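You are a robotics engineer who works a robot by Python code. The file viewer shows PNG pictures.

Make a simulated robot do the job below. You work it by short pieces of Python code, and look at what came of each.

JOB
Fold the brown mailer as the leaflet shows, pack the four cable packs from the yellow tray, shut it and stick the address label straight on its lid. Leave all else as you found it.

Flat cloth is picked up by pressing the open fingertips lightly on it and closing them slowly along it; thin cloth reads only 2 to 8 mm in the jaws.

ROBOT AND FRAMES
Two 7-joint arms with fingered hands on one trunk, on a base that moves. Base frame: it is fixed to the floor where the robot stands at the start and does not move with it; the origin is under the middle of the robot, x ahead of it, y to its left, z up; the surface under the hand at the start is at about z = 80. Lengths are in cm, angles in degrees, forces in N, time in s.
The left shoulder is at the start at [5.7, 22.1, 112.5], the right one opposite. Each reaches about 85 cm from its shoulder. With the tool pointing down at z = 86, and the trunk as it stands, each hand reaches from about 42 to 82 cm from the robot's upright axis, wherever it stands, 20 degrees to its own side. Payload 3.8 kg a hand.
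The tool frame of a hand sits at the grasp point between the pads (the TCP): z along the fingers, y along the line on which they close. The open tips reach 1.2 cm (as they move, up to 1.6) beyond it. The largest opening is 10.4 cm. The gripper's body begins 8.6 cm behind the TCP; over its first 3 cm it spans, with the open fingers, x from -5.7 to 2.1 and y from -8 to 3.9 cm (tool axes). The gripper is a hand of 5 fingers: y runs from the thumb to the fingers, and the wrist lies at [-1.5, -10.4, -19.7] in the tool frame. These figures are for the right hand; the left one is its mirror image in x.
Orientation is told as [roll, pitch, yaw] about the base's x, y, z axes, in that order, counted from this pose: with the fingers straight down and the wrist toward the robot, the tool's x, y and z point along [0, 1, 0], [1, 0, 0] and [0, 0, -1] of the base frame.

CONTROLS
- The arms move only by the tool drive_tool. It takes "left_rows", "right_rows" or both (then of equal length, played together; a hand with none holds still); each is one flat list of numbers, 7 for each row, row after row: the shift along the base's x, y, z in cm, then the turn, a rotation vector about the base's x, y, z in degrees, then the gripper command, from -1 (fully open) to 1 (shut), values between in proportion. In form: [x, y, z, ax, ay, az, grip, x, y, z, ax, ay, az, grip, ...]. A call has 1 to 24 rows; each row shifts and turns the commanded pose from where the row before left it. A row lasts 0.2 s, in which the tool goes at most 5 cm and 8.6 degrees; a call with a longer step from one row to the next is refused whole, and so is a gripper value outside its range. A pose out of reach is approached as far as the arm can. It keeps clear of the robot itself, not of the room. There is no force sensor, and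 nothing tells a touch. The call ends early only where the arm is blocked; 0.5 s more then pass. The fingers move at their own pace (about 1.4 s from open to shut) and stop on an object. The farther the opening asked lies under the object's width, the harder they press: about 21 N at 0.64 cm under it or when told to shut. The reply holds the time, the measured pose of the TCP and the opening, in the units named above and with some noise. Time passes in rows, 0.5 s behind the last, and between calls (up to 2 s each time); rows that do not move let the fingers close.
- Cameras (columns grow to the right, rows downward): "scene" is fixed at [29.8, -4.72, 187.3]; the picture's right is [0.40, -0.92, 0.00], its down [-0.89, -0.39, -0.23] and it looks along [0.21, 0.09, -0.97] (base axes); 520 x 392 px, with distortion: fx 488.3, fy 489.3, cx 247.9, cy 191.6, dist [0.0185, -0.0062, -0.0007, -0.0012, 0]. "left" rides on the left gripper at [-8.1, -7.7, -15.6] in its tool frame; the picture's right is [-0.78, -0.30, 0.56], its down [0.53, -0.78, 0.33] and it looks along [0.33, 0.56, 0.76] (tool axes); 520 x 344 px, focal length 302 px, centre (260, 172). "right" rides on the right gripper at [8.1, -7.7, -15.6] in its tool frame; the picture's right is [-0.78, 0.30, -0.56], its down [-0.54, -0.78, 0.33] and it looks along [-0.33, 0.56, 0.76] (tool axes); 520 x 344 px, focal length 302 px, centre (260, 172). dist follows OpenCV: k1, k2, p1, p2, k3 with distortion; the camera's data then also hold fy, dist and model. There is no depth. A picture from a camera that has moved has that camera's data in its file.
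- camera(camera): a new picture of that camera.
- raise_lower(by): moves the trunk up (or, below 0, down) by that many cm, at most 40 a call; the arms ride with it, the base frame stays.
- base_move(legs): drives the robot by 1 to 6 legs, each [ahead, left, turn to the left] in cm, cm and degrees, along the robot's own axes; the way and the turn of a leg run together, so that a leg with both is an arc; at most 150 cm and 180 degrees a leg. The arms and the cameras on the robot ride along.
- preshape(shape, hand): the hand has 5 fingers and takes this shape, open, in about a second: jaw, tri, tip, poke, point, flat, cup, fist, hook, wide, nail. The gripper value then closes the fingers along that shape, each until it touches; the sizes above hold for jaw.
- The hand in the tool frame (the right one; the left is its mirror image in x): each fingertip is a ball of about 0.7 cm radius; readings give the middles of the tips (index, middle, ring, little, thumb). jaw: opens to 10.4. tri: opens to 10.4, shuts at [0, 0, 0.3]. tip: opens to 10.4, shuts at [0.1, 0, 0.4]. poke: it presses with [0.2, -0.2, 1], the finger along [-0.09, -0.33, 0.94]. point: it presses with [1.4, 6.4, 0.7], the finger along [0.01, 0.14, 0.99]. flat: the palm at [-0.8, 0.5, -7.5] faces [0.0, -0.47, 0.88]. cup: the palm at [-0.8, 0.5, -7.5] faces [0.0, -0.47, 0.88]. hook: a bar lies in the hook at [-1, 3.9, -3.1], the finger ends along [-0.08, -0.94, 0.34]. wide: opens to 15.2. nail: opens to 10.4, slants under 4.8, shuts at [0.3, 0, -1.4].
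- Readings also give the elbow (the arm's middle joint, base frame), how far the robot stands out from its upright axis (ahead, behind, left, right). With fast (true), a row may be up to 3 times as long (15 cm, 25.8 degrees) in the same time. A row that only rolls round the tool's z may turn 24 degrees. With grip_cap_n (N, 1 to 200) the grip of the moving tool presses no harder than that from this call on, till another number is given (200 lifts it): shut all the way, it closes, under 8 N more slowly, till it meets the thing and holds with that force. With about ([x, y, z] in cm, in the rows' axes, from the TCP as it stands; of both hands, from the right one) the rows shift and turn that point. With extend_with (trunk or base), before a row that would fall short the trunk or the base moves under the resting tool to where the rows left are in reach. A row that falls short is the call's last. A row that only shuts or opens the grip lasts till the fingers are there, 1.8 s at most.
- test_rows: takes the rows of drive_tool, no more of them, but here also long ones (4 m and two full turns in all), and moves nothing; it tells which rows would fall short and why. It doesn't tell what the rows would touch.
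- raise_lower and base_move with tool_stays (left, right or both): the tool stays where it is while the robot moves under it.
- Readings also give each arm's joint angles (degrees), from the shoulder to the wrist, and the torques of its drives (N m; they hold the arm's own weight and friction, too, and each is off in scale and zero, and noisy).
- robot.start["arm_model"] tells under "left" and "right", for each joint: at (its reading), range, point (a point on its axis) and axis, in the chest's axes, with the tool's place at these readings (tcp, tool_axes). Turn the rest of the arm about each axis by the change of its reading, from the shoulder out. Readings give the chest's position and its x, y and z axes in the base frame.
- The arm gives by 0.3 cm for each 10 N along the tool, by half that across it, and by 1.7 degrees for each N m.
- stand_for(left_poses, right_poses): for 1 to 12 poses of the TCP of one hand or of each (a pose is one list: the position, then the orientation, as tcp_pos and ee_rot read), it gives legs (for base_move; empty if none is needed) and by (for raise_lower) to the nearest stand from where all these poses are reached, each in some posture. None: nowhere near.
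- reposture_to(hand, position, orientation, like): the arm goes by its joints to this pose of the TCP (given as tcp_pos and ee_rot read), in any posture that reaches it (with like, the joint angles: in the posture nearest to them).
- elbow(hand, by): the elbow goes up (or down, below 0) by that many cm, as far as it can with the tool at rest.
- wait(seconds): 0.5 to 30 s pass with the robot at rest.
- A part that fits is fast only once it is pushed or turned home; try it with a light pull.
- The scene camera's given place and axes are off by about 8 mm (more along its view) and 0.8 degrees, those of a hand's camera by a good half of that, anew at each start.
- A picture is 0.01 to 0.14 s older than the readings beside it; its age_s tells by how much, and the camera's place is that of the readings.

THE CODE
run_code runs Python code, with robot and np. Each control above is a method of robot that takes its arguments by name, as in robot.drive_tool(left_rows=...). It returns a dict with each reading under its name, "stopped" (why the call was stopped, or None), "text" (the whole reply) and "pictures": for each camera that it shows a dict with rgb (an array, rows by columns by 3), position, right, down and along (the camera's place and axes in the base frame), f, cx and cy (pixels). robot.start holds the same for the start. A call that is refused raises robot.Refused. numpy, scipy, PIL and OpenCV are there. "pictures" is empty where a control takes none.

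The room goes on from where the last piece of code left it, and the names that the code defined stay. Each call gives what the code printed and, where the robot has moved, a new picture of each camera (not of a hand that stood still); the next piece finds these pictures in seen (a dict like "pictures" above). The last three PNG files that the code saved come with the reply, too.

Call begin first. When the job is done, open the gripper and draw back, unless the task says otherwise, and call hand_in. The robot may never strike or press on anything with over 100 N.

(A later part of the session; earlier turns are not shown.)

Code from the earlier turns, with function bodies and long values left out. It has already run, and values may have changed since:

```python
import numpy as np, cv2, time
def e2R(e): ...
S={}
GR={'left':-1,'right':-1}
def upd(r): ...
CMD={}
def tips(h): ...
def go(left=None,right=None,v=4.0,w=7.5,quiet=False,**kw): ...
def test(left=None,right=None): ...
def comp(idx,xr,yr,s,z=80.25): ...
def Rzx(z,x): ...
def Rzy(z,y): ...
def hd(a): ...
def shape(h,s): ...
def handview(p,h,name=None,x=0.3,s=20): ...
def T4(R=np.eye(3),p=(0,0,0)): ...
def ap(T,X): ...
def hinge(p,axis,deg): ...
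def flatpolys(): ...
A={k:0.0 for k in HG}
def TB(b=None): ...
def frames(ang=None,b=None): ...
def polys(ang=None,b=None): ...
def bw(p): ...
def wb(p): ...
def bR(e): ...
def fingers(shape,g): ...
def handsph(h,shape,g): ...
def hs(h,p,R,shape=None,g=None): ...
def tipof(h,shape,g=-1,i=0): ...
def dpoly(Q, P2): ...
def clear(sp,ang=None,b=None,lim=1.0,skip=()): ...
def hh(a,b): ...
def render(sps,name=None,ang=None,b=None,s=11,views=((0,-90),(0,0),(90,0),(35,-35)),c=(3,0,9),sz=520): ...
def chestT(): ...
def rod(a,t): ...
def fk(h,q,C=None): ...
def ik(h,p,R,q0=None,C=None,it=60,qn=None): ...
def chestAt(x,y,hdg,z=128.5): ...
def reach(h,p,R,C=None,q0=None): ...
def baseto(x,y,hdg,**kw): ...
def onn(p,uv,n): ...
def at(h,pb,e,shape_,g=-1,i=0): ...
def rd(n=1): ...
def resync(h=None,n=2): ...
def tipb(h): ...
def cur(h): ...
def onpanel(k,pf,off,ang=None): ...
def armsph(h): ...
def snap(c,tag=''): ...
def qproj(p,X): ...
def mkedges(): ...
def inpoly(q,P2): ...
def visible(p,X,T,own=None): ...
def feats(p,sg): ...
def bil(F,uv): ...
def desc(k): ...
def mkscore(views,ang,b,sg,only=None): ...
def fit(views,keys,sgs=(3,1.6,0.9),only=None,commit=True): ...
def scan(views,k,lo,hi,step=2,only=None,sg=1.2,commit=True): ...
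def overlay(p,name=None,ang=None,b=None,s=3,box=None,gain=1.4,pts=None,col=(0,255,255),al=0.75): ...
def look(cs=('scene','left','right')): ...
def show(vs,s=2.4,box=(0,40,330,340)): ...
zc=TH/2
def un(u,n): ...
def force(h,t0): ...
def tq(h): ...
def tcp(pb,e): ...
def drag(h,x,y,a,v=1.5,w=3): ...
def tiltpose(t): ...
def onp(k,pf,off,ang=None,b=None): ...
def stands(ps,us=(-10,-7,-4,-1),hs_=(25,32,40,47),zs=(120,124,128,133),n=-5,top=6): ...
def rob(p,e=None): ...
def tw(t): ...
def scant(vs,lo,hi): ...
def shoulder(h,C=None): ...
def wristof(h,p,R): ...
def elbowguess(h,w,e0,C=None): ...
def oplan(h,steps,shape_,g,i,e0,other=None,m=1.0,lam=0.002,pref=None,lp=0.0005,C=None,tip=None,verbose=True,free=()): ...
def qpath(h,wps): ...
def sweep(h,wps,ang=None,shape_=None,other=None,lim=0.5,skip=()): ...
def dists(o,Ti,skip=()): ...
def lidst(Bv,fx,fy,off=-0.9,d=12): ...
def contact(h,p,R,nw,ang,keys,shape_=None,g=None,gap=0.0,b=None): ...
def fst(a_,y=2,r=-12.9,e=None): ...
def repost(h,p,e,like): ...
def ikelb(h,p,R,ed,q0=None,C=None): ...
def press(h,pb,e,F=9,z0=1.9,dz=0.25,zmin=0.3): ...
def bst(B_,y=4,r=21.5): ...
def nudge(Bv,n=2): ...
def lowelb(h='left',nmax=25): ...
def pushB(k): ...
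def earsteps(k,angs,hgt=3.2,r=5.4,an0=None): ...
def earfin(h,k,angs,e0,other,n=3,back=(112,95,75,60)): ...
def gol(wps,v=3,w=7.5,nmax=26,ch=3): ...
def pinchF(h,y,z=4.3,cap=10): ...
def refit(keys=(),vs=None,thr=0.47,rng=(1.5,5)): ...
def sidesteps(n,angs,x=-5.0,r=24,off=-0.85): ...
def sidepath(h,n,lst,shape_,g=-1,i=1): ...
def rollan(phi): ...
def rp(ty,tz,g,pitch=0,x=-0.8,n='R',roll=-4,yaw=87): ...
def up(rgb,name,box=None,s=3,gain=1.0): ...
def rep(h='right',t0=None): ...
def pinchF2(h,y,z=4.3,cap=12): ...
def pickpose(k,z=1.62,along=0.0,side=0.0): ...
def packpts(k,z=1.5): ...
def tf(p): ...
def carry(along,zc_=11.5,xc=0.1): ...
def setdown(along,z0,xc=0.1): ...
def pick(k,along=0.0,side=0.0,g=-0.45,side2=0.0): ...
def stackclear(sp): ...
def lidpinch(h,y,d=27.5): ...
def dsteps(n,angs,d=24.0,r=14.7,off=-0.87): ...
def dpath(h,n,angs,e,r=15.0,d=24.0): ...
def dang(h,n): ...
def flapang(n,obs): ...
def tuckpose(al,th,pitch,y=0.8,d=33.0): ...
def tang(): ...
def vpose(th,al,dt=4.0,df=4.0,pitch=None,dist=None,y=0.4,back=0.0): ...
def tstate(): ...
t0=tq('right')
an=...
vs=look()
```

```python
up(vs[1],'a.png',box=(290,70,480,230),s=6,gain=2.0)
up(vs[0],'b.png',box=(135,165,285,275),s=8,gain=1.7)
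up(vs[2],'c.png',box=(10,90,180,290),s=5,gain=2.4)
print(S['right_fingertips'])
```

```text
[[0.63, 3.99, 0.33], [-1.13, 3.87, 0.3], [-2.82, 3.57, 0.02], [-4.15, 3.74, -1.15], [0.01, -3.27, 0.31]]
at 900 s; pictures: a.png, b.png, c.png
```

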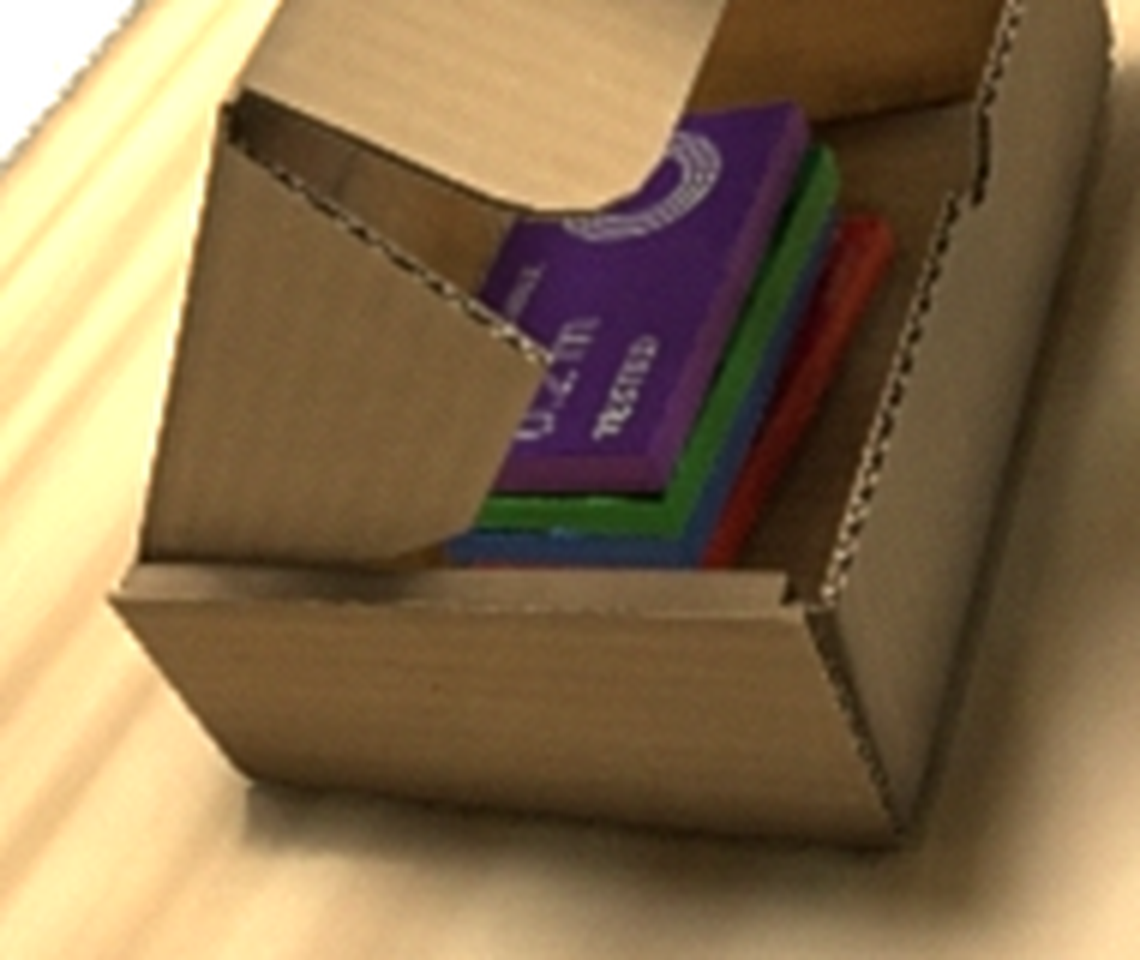

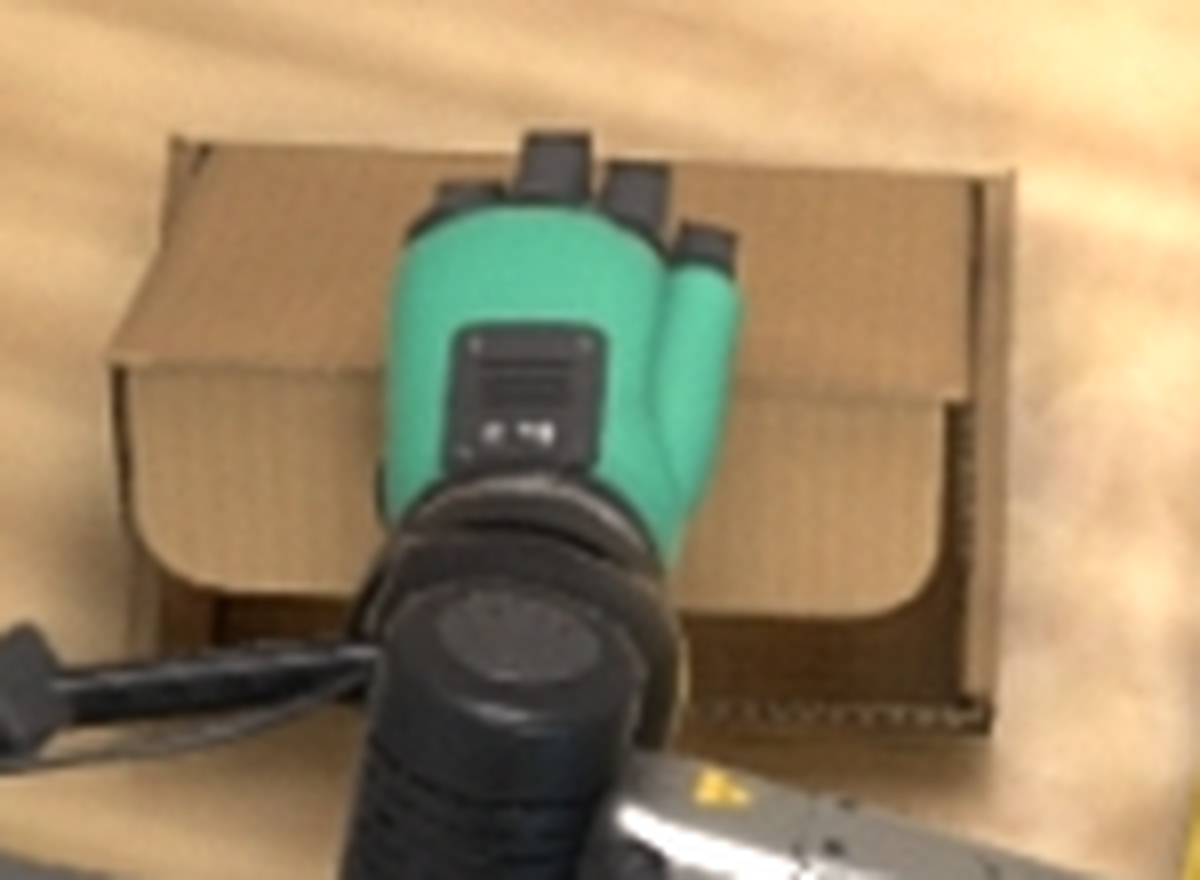

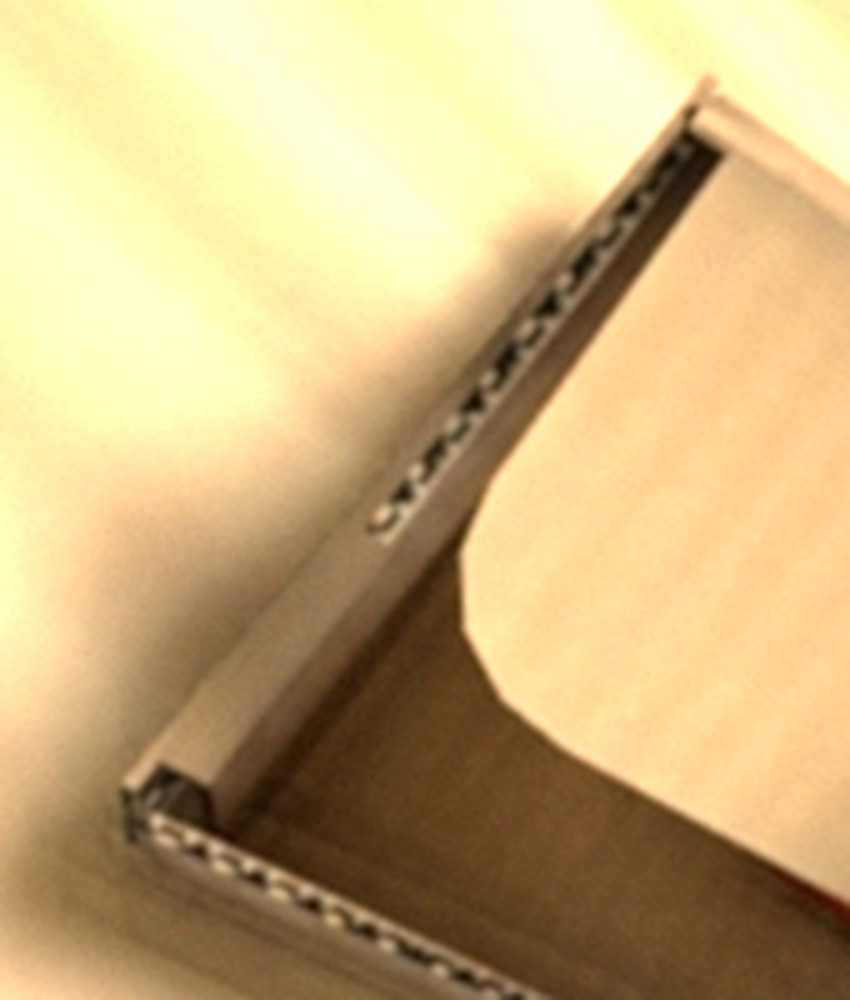

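```python
def vpose(th,al,dt=4.0,df=4.0,y=0.4,back=0.0,off=0.45):
    an={'lid':th+90-A['B'],'tuck':al}
    T=onp('tuck',(28.14+dt,y),-off-back,an); Fp=onp('lid',(28.14-df,y),-off,an); v=Fp-T
    dist=np.hypot(v[0],v[2]); pitch=-np.degrees(np.arctan2(v[2],v[0]))-1.0
    g=1-(dist-1.42)/5.2
    p,R=at('right',T,(0,pitch,0),'jaw',g,4)
    return (p-R[:,1]*0.3,R,g),an,pitch
q,an,pt=vpose(35.6,95,5.4,4.2); print(wb(q[0]),wb(CMD['right'][0]),pt,q[2],GR['right'])
t0=tq('right')
for a_ in [(38,97,5.0,4.2),(42,100,4.6,4.2),(46,103,4.3,4.2),(50,106,4.2,4.2)]:
    q,an,pt=vpose(*a_); go(right=q,v=0.6,w=4,quiet=True); print(a_,'%.0f %.2f'%(pt,q[2]),force('right',t0),S['right_finger_gap'])
A.update(an); vs=look(); fit(vs,['lid','tuck'],sgs=(3,2,1.2)); fit(vs,['x','y','a','lid','tuck'],sgs=(1.2,0.9)); tstate(); show(vs); print(S['right_fingertips'])
```

```text
[-1.86  0.4  15.69] [-1.95  0.43 15.86] -1.1546247923627035 -0.11225990521482543 -0.105567595957055
(38, 97, 5.0, 4.2) -3 -0.03 [-0.23  1.45  1.08] 5.35
(42, 100, 4.6, 4.2) -6 0.05 [-0.09  0.86  0.96] 5.14
(46, 103, 4.3, 4.2) -9 0.12 [-0.46 -0.59  1.23] 5.04
(50, 106, 4.2, 4.2) -14 0.16 [-0.4   1.1   1.19] 4.86
fit 0.695 {'lid': 49.83, 'tuck': 106.61}
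fit 0.663 {'x': 42.92, 'y': 10.64, 'a': 20.72, 'lid': 50.0, 'tuck': 106.36}
thumb dt 4.50 off -0.54 | fingers df [4.17 4.1 ] off [-0.54 -0.59]
[[0.59, 3.37, 0.35], [-1.12, 3.37, 0.25], [-2.78, 3.24, -0.03], [-4.18, 3.19, -1.11], [0.01, -2.7, 0.31]]
at 904 s; pictures: scene, right, a.png, b.png, c.png
```

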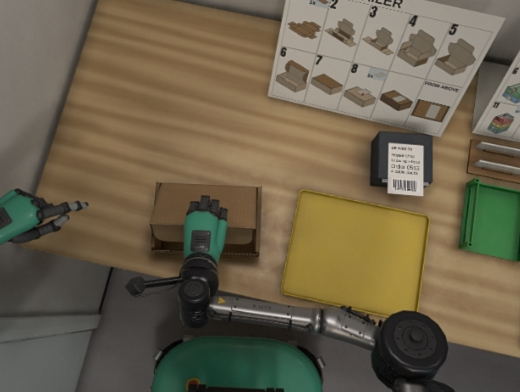

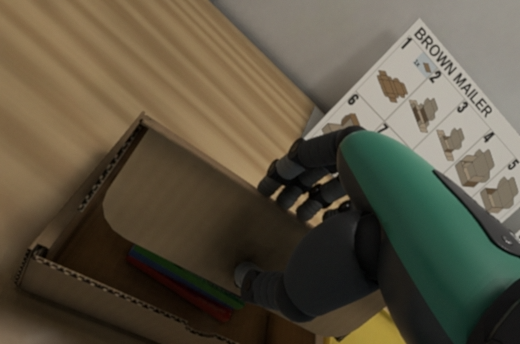

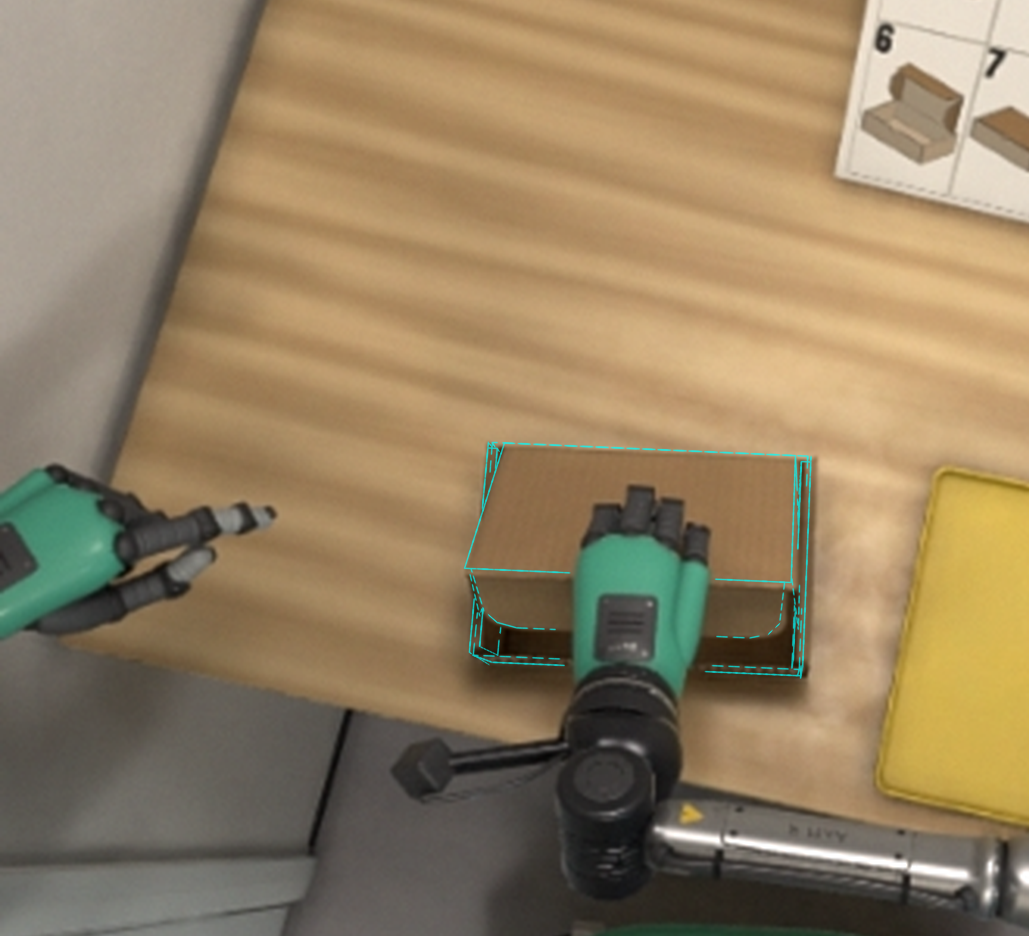

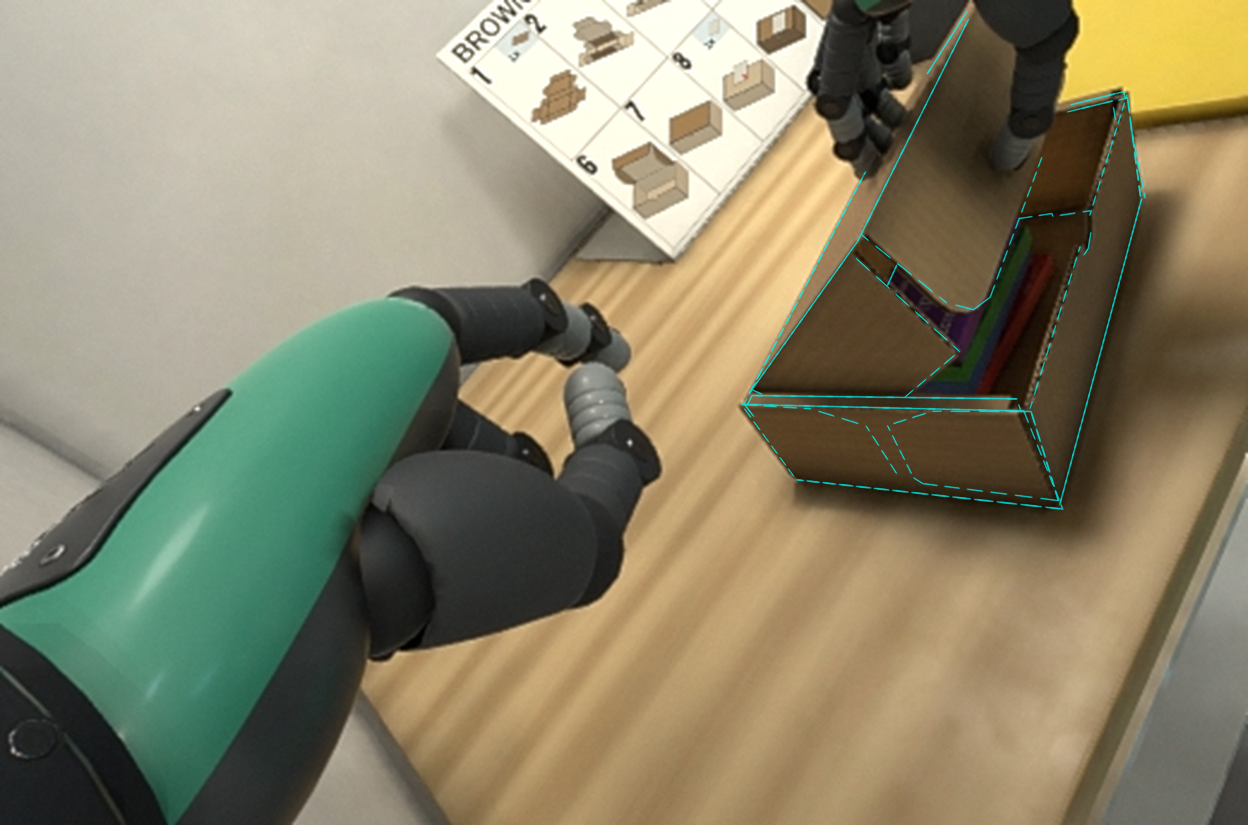

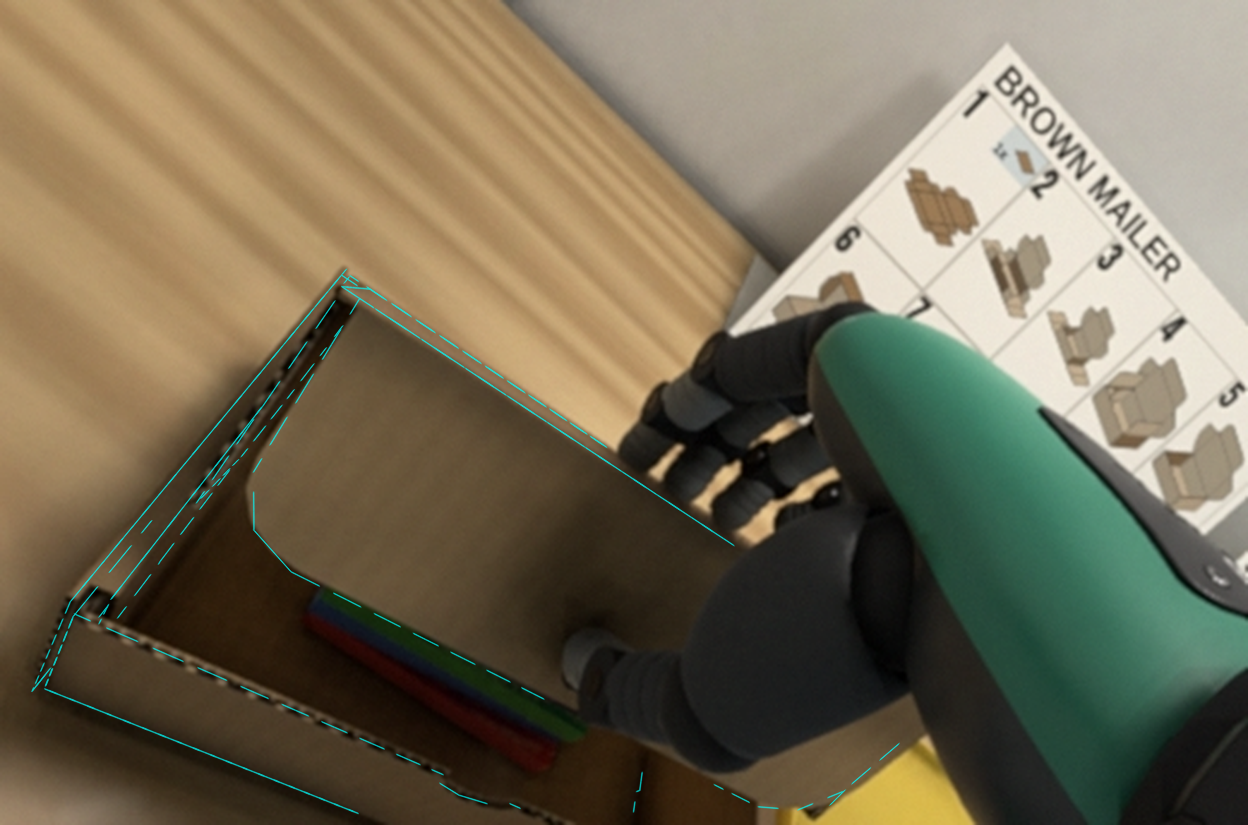

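```python
t0=tq('right')
for a_ in [(55,106,4.2,4.2),(60,106,4.15,4.2),(65,106,4.1,4.2),(70,106,4.0,4.2)]:
    q,an,pt=vpose(*a_); go(right=q,v=0.6,w=4,quiet=True); f=force('right',t0); print(a_,'%.0f %.2f'%(pt,q[2]),f,S['right_finger_gap'])
    if f[2]>7: break
A.update(an); A['lid']-=1.7; vs=look(); fit(vs,['lid','tuck'],sgs=(2,1.2)); fit(vs,['x','y','a','lid','tuck'],sgs=(1.2,0.9)); tstate(); print(onp('tuck',(34.64,0),0)); show(vs); print(S['right_fingertips'])
```

```text
(55, 106, 4.2, 4.2) -19 0.16 [-1.64  0.19  0.65] 4.75
(60, 106, 4.15, 4.2) -24 0.17 [-0.42  0.15 -0.02] 4.71
(65, 106, 4.1, 4.2) -28 0.17 [ 1.62  1.4  -1.86] 4.69
(70, 106, 4.0, 4.2) -32 0.19 [ 0.67  1.   -1.25] 4.68
fit 0.687 {'lid': 70.63, 'tuck': 111.51}
fit 0.661 {'x': 42.89, 'y': 10.58, 'a': 20.83, 'lid': 71.16, 'tuck': 113.06}
thumb dt 3.91 off -1.16 | fingers df [4.28 4.25] off [-0.54 -0.59]
[-5.49  0.    5.62]
[[0.62, 3.28, 0.48], [-1.1, 3.3, 0.43], [-2.85, 3.11, -0.1], [-4.23, 3.05, -1.19], [-0.03, -2.68, 0.17]]
at 907 s; pictures: scene, right, a.png, b.png, c.png
```

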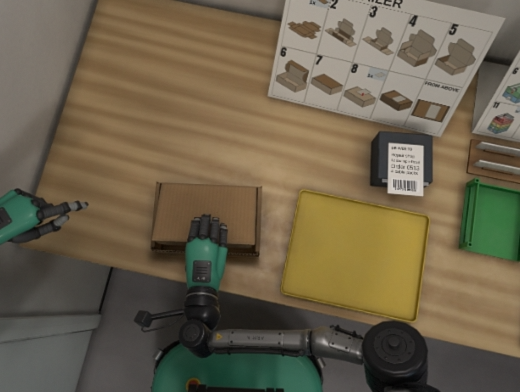

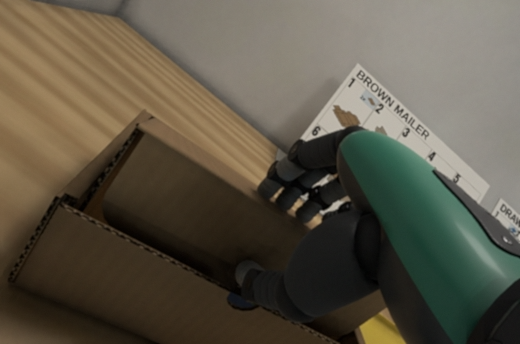

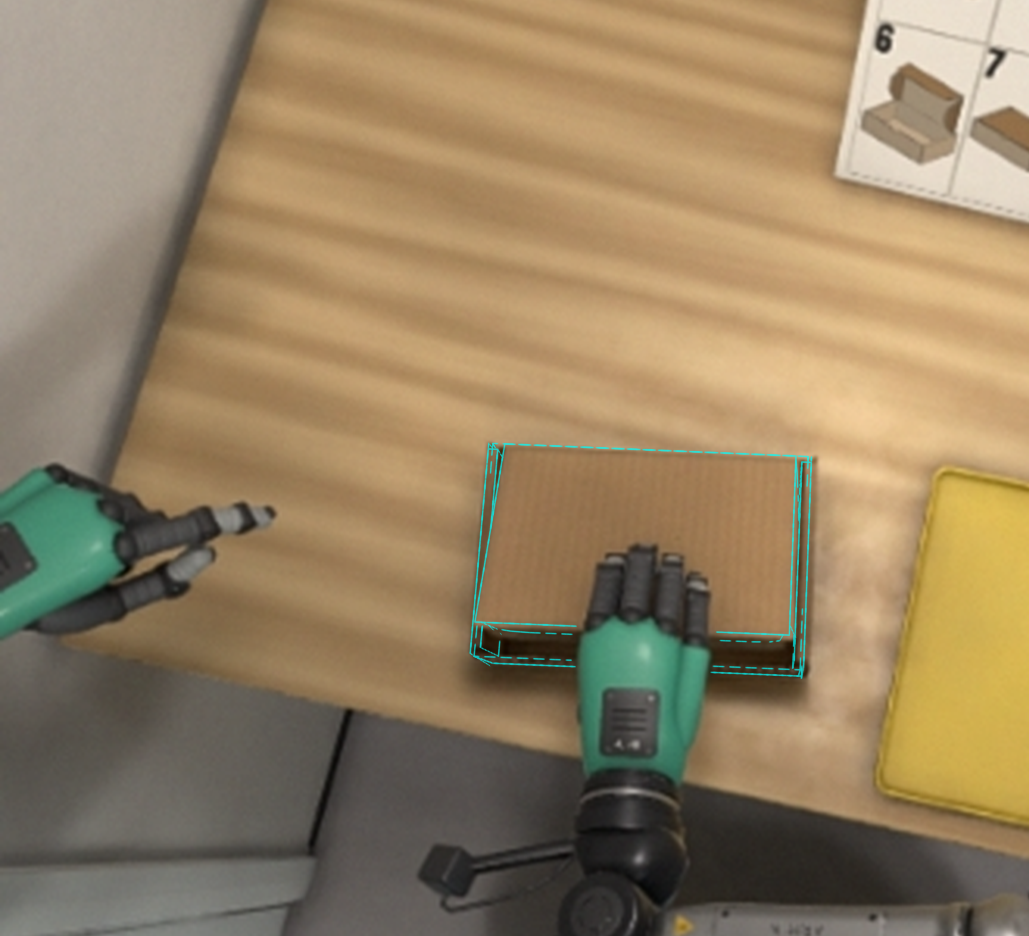

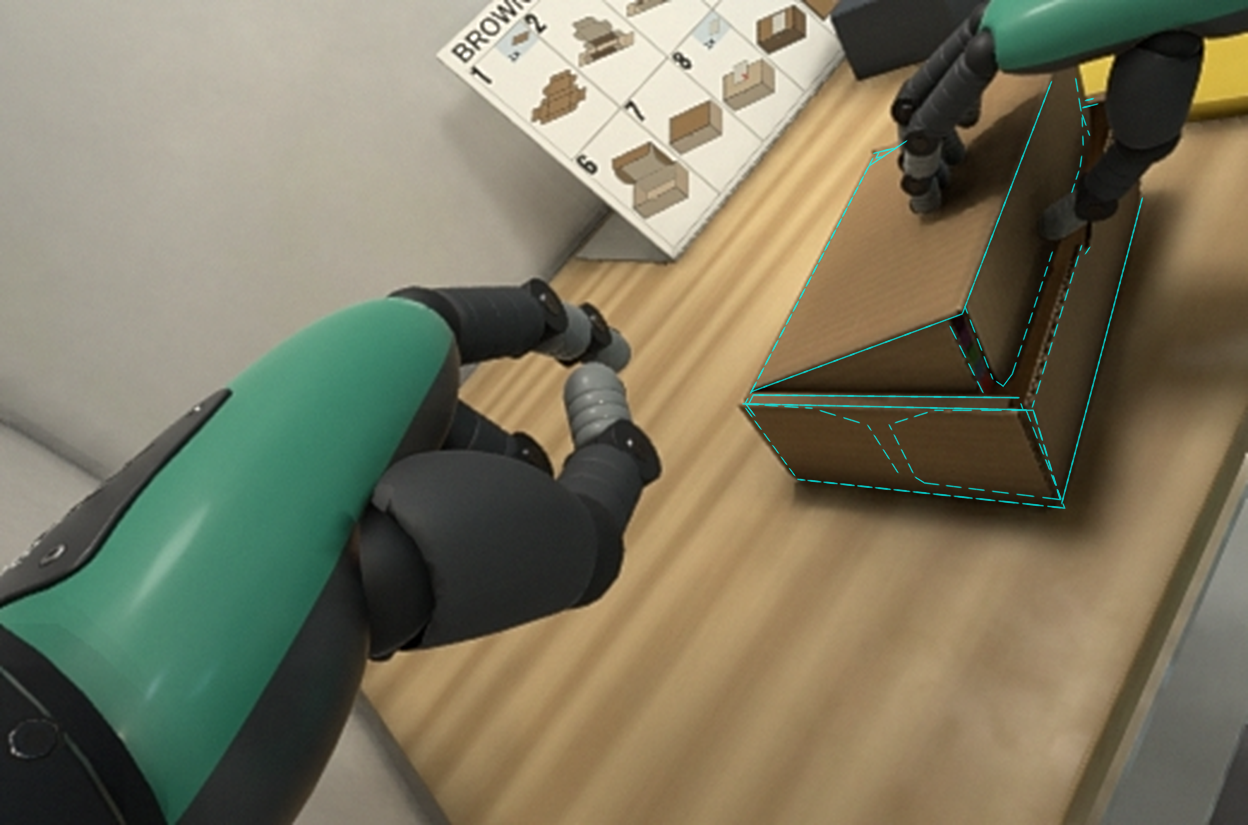

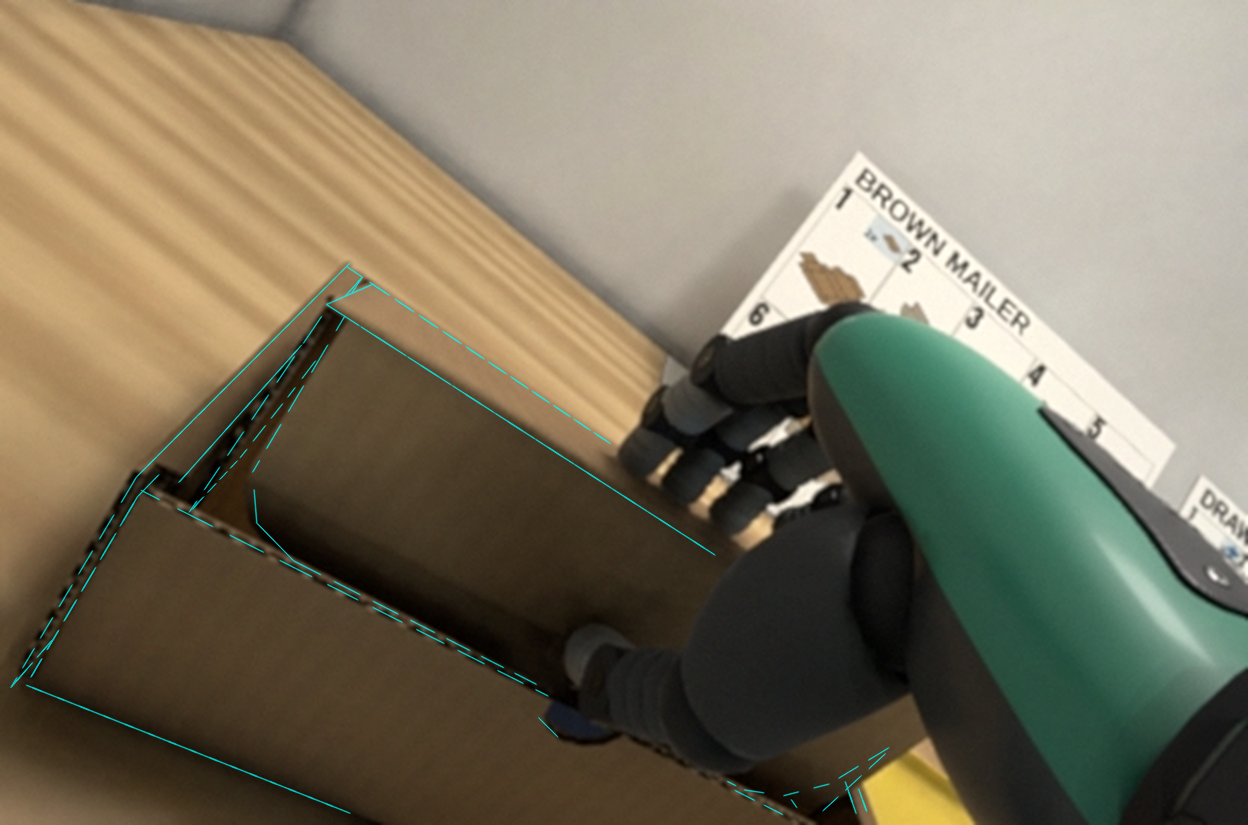

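```python
def fpose(th,pitch,g,df=4.2,y=-0.7,off=0.55):
    an={'lid':th+90-A['B']}
    p,R=at('right',onp('lid',(28.14-df,y),-off,an),(0,pitch,0),'jaw',g,1)
    return (p-R[:,1]*0.3,R,g)
print(wb(fpose(69.5,-32,0.19)[0]),wb(CMD['right'][0]))
t0=tq('right')
for a_ in [(70,-26,0.08),(70,-19,-0.08),(70.5,-12,-0.25)]:
    go(right=fpose(*a_),v=0.6,w=4,quiet=True); print(a_,force('right',t0),tipb('right')[[1,4]].ravel())
A.update(lid=71.5,tuck=99); vs=look(); fit(vs,['x','y','a','lid','tuck'],sgs=(1.6,0.9)); overlay(vs[1],'a.png',s=3,box=(250,0,520,250)); t0=tq('right')
for a_ in [(75,-14,-0.25),(80,-16,-0.25),(85,-18,-0.25),(88,-19,-0.25),(90,-20,-0.25)]:
    go(right=fpose(*a_),v=0.6,w=4,quiet=True); f=force('right',t0); print(a_,f,tipb('right')[[1,4]].ravel())
    if f[2]>10: break
A.update(lid=90,tuck=90); vs=look(); fit(vs,['x','y','a','lid'],sgs=(1.6,0.9)); overlay(vs[1],'b.png',s=3,box=(250,0,520,250)); overlay(vs[2],'c.png',s=2.2)
```

```text
[-4.45  0.4   9.85] [-4.45  0.46  9.64]
(70, -26, 0.08) [ 1.27  1.14 -2.63] [-1.68 -0.89 11.1  -7.48  0.22  8.43]
(70, -19, -0.08) [ 1.58 -0.53 -2.12] [-1.68 -0.9  11.04 -8.35  0.15  8.78]
(70.5, -12, -0.25) [ 3.48  0.57 -3.22] [ -1.79  -0.71  10.96 -10.     0.35   9.33]
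fit 0.685 {'x': 42.87, 'y': 10.63, 'a': 20.8, 'lid': 72.82, 'tuck': 100.31}
(75, -14, -0.25) [-0.16 -0.95  2.19] [ -2.07  -0.81  10.39 -10.2    0.37   8.36]
(80, -16, -0.25) [-0.99 -0.31  1.28] [ -2.44  -0.68   9.35 -10.49   0.43   7.26]
(85, -18, -0.25) [-0.26 -1.06  0.96] [ -2.56  -0.66   8.66 -10.51   0.46   6.11]
(88, -19, -0.25) [-1.36  0.42  0.5 ] [ -2.53  -0.76   8.26 -10.44   0.35   5.58]
(90, -20, -0.25) [-2.21 -0.86  1.36] [ -2.83  -0.94   7.72 -10.66   0.17   4.93]
fit 0.698 {'x': 42.88, 'y': 10.52, 'a': 20.71, 'lid': 94.52}
at 914 s; pictures: scene, right, a.png, b.png, c.png
```

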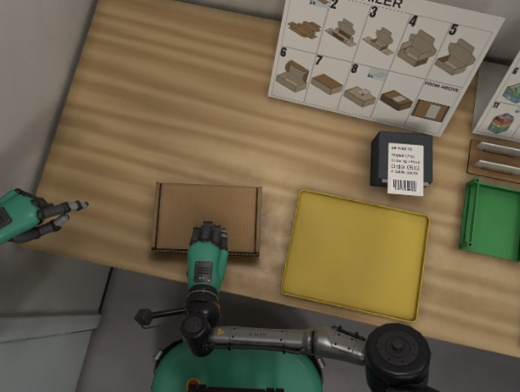

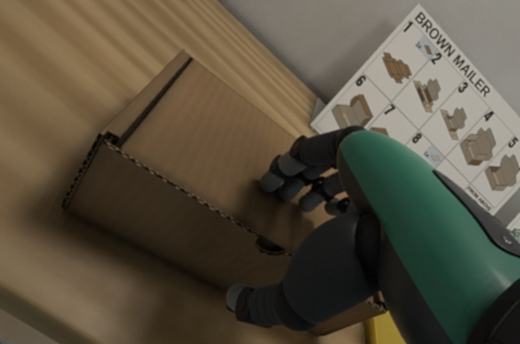

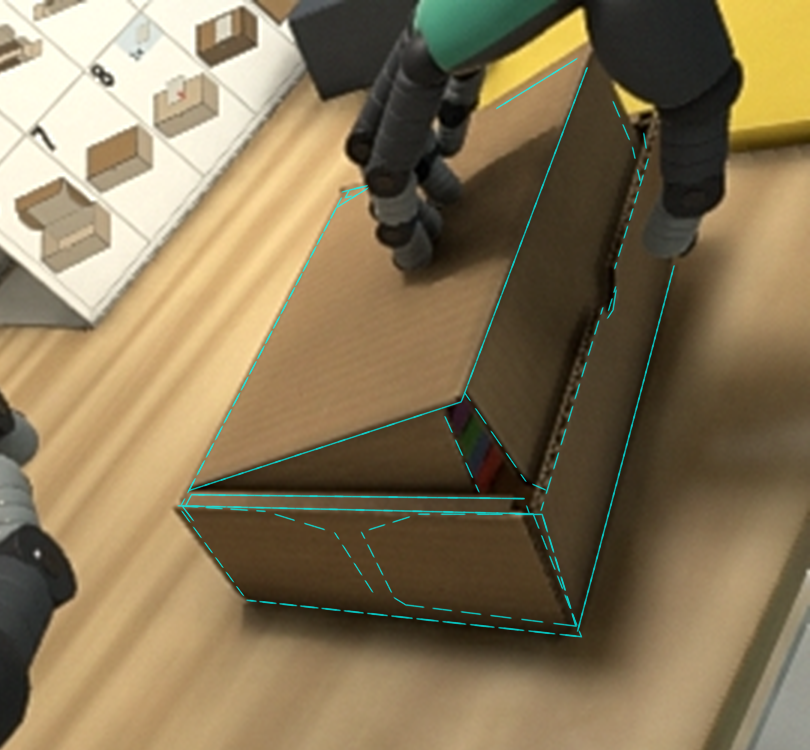

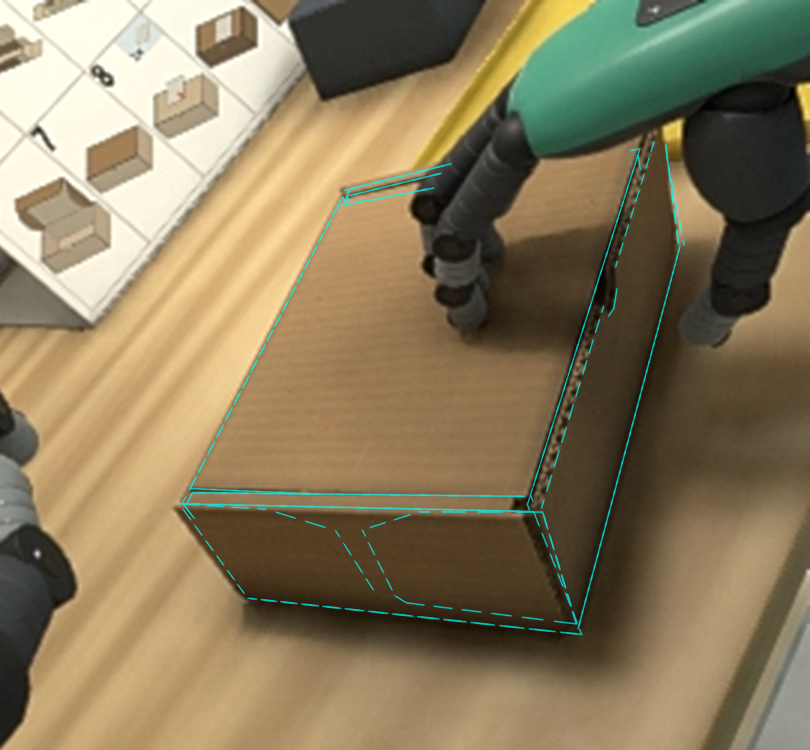

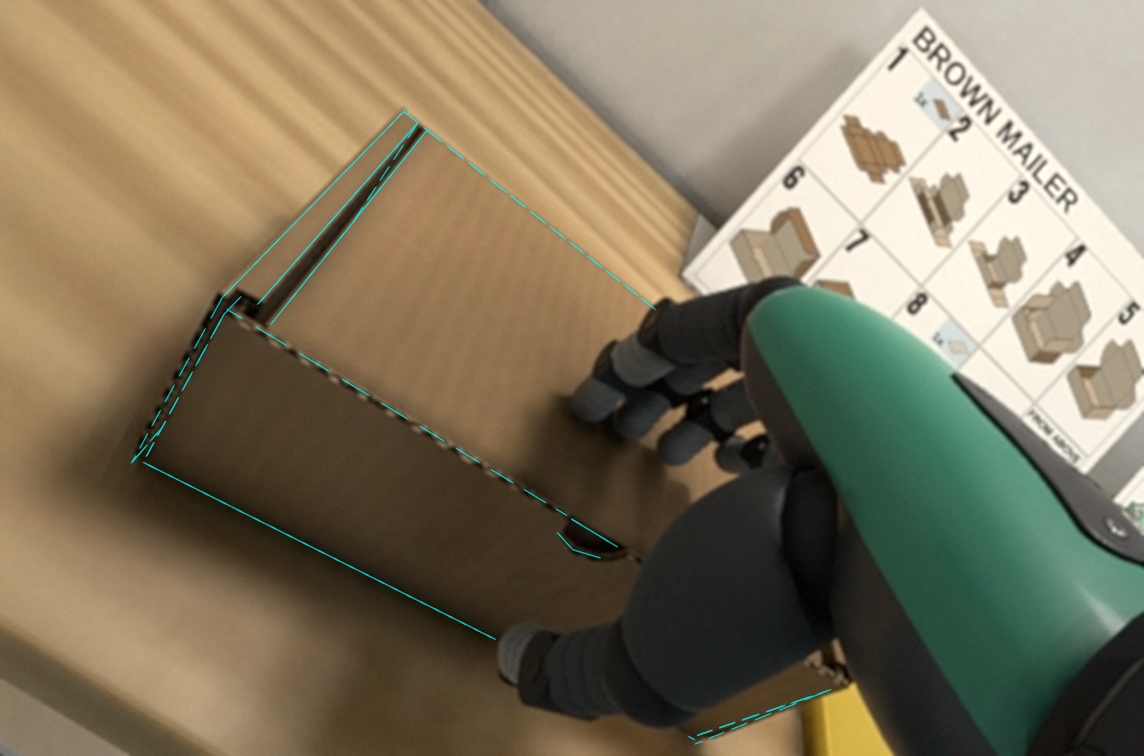

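```python
p,R=CMD['right']; t0=tq('right')
for dz in (0.2,0.4,0.6):
    go(right=(p-[0,0,dz],R),v=0.3,quiet=True); f=force('right',t0); print(dz,f,tipb('right')[1])
    if f[2]>4: break
robot.wait(seconds=3)
go(right=(p+[0,0,1.0],R),v=0.4,quiet=True)
go(right=[(p+[0,0,5],R),tcp((-8,-14,16),(0,-5,5))],v=2.5,quiet=True)
vs=look(); fit(vs,['x','y','a','lid','B','F'],sgs=(1.6,0.9)); print(A['lid']+A['B'])
upd(robot.wait(seconds=8)); vs=look(); fit(vs,['lid'],sgs=(1.2,0.9)); print(A['lid']+A['B'])
up(vs[1],'a.png',s=4,box=(280,20,500,230),gain=1.7); up(vs[2],'b.png',s=2.4,gain=1.6); overlay(vs[2],'c.png',s=2.4)
```

```text
0.2 [ 0.74 -0.71  2.07] [-2.74 -0.84  7.7 ]
0.4 [-0.2  -2.79  6.51] [-2.55 -0.7   7.63]
fit 0.736 {'x': 42.89, 'y': 10.48, 'a': 20.76, 'lid': 91.13, 'B': 89.52, 'F': 90.03}
180.6569958388402
fit 0.724 {'lid': 91.38}
180.9044958388402
at 930 s; pictures: scene, right, a.png, b.png, c.png
```

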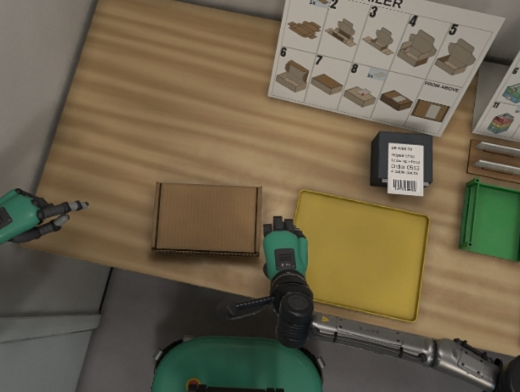

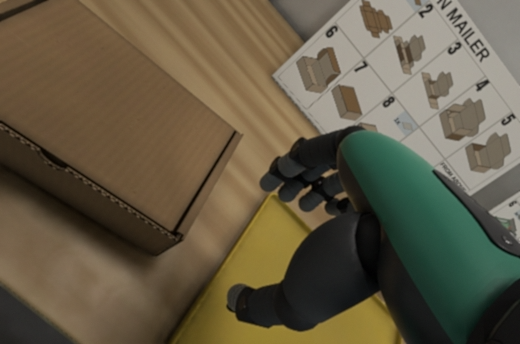

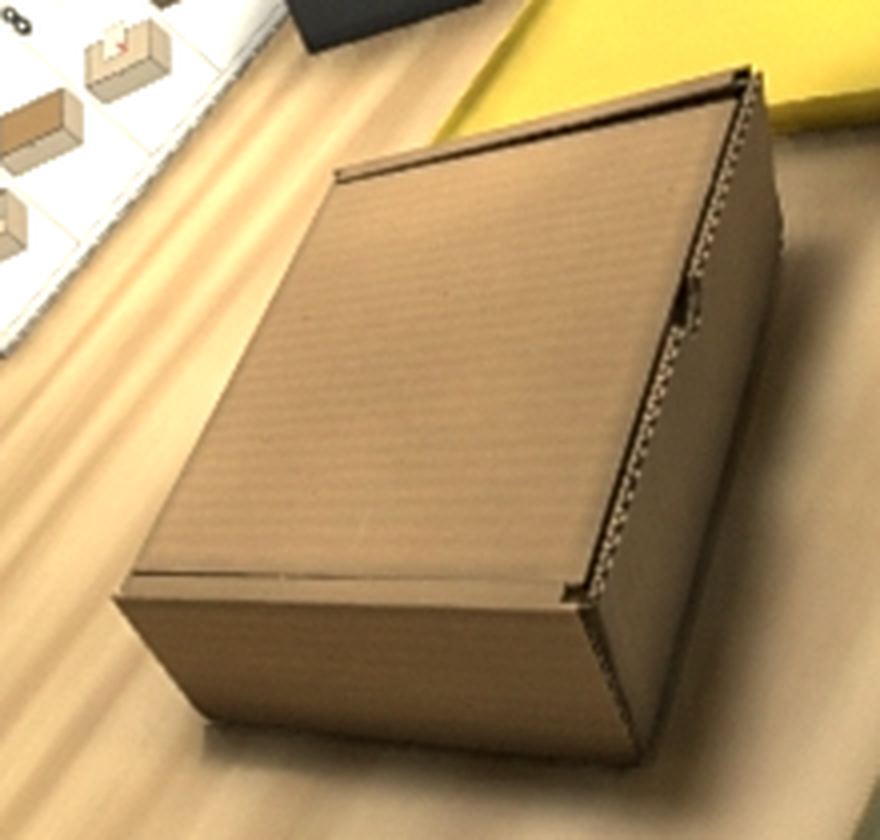

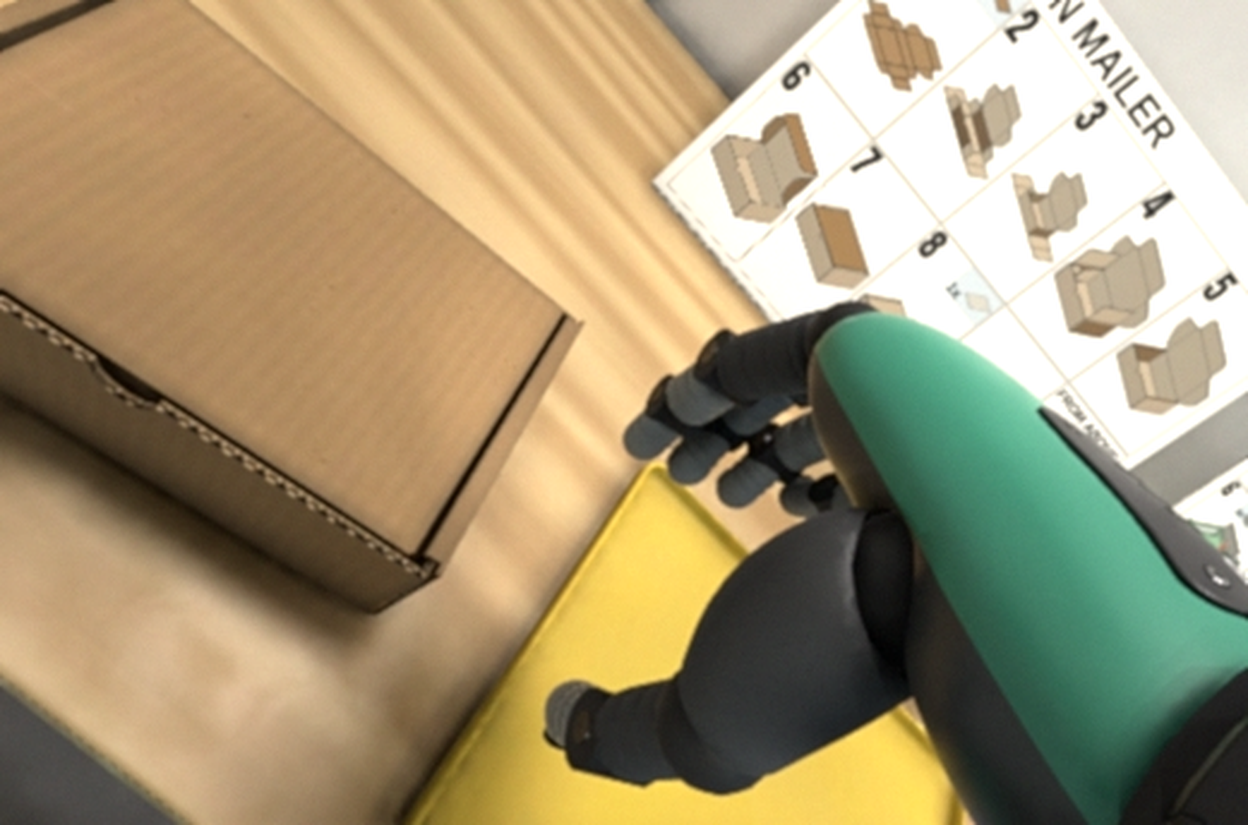

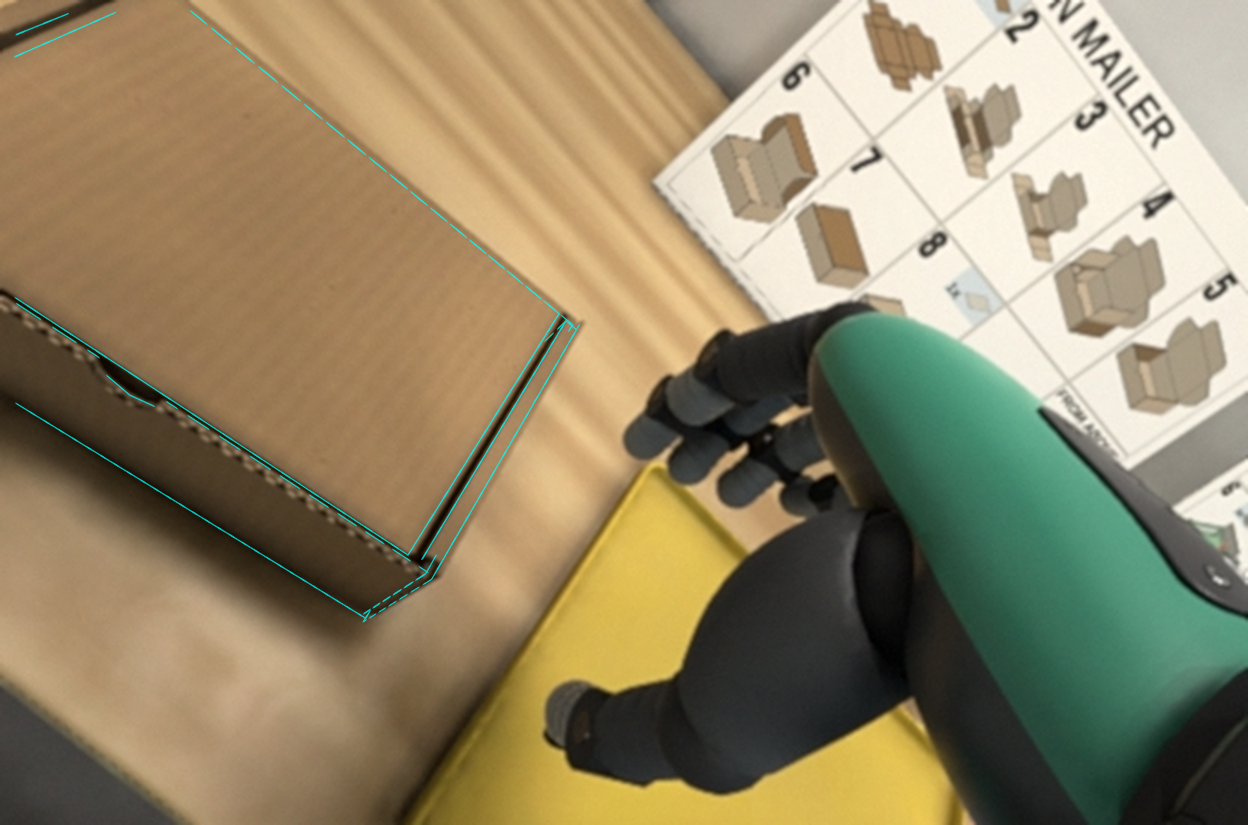

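```python
print(tf(np.array([68,-21.5,88.])))
w=[(un(48,-40)+[0,0,97],e2R((0,-10,15)),-0.25)]
test(right=w); sweep('right',w); go(right=w,v=4)
la=[snap('right'),snap('scene')]; up(la[0],'a.png',s=2.6,gain=1.1)
w=[(un(56,-46)+[0,0,94],e2R((0,-25,55)))]
test(right=w); r_=sweep('right',w); go(right=w,v=3)
la.append(snap('right')); up(la[2],'b.png',s=2.6,gain=1.1)
up(la[1],'c.png',box=(355,75,465,205),s=8)
```

```text
[[ 62.53 -34.3    7.92]]
every row is in reach
right fingertips at the last pose, as now bent (base frame): [[58.4, -28.4, 97.1], [59.0, -30.0, 97.2], [59.3, -31.7, 97.6], [59.7, -33.0, 98.9], [50.9, -31.0, 95.9]]
sweep right {}
right at [ 55.02 -29.76  96.88] [0.2, -10.1, 15.0] err [ 0.16  0.15 -0.12] [ 0.22 -0.05  0.03] gap 6.58 
every row is in reach
right fingertips at the last pose, as now bent (base frame): [[65.4, -30.9, 95.1], [66.9, -31.8, 95.3], [68.1, -32.9, 95.6], [69.1, -34.0, 96.8], [61.7, -37.2, 91.9]]
sweep right {}
right at [ 63.95 -34.42  93.98] [0.1, -24.8, 55.1] err [ 0.08 -0.17 -0.02] [-0.11  0.19  0.14] gap 6.58
at 936 s; pictures: scene, right, a.png, b.png, c.png
```

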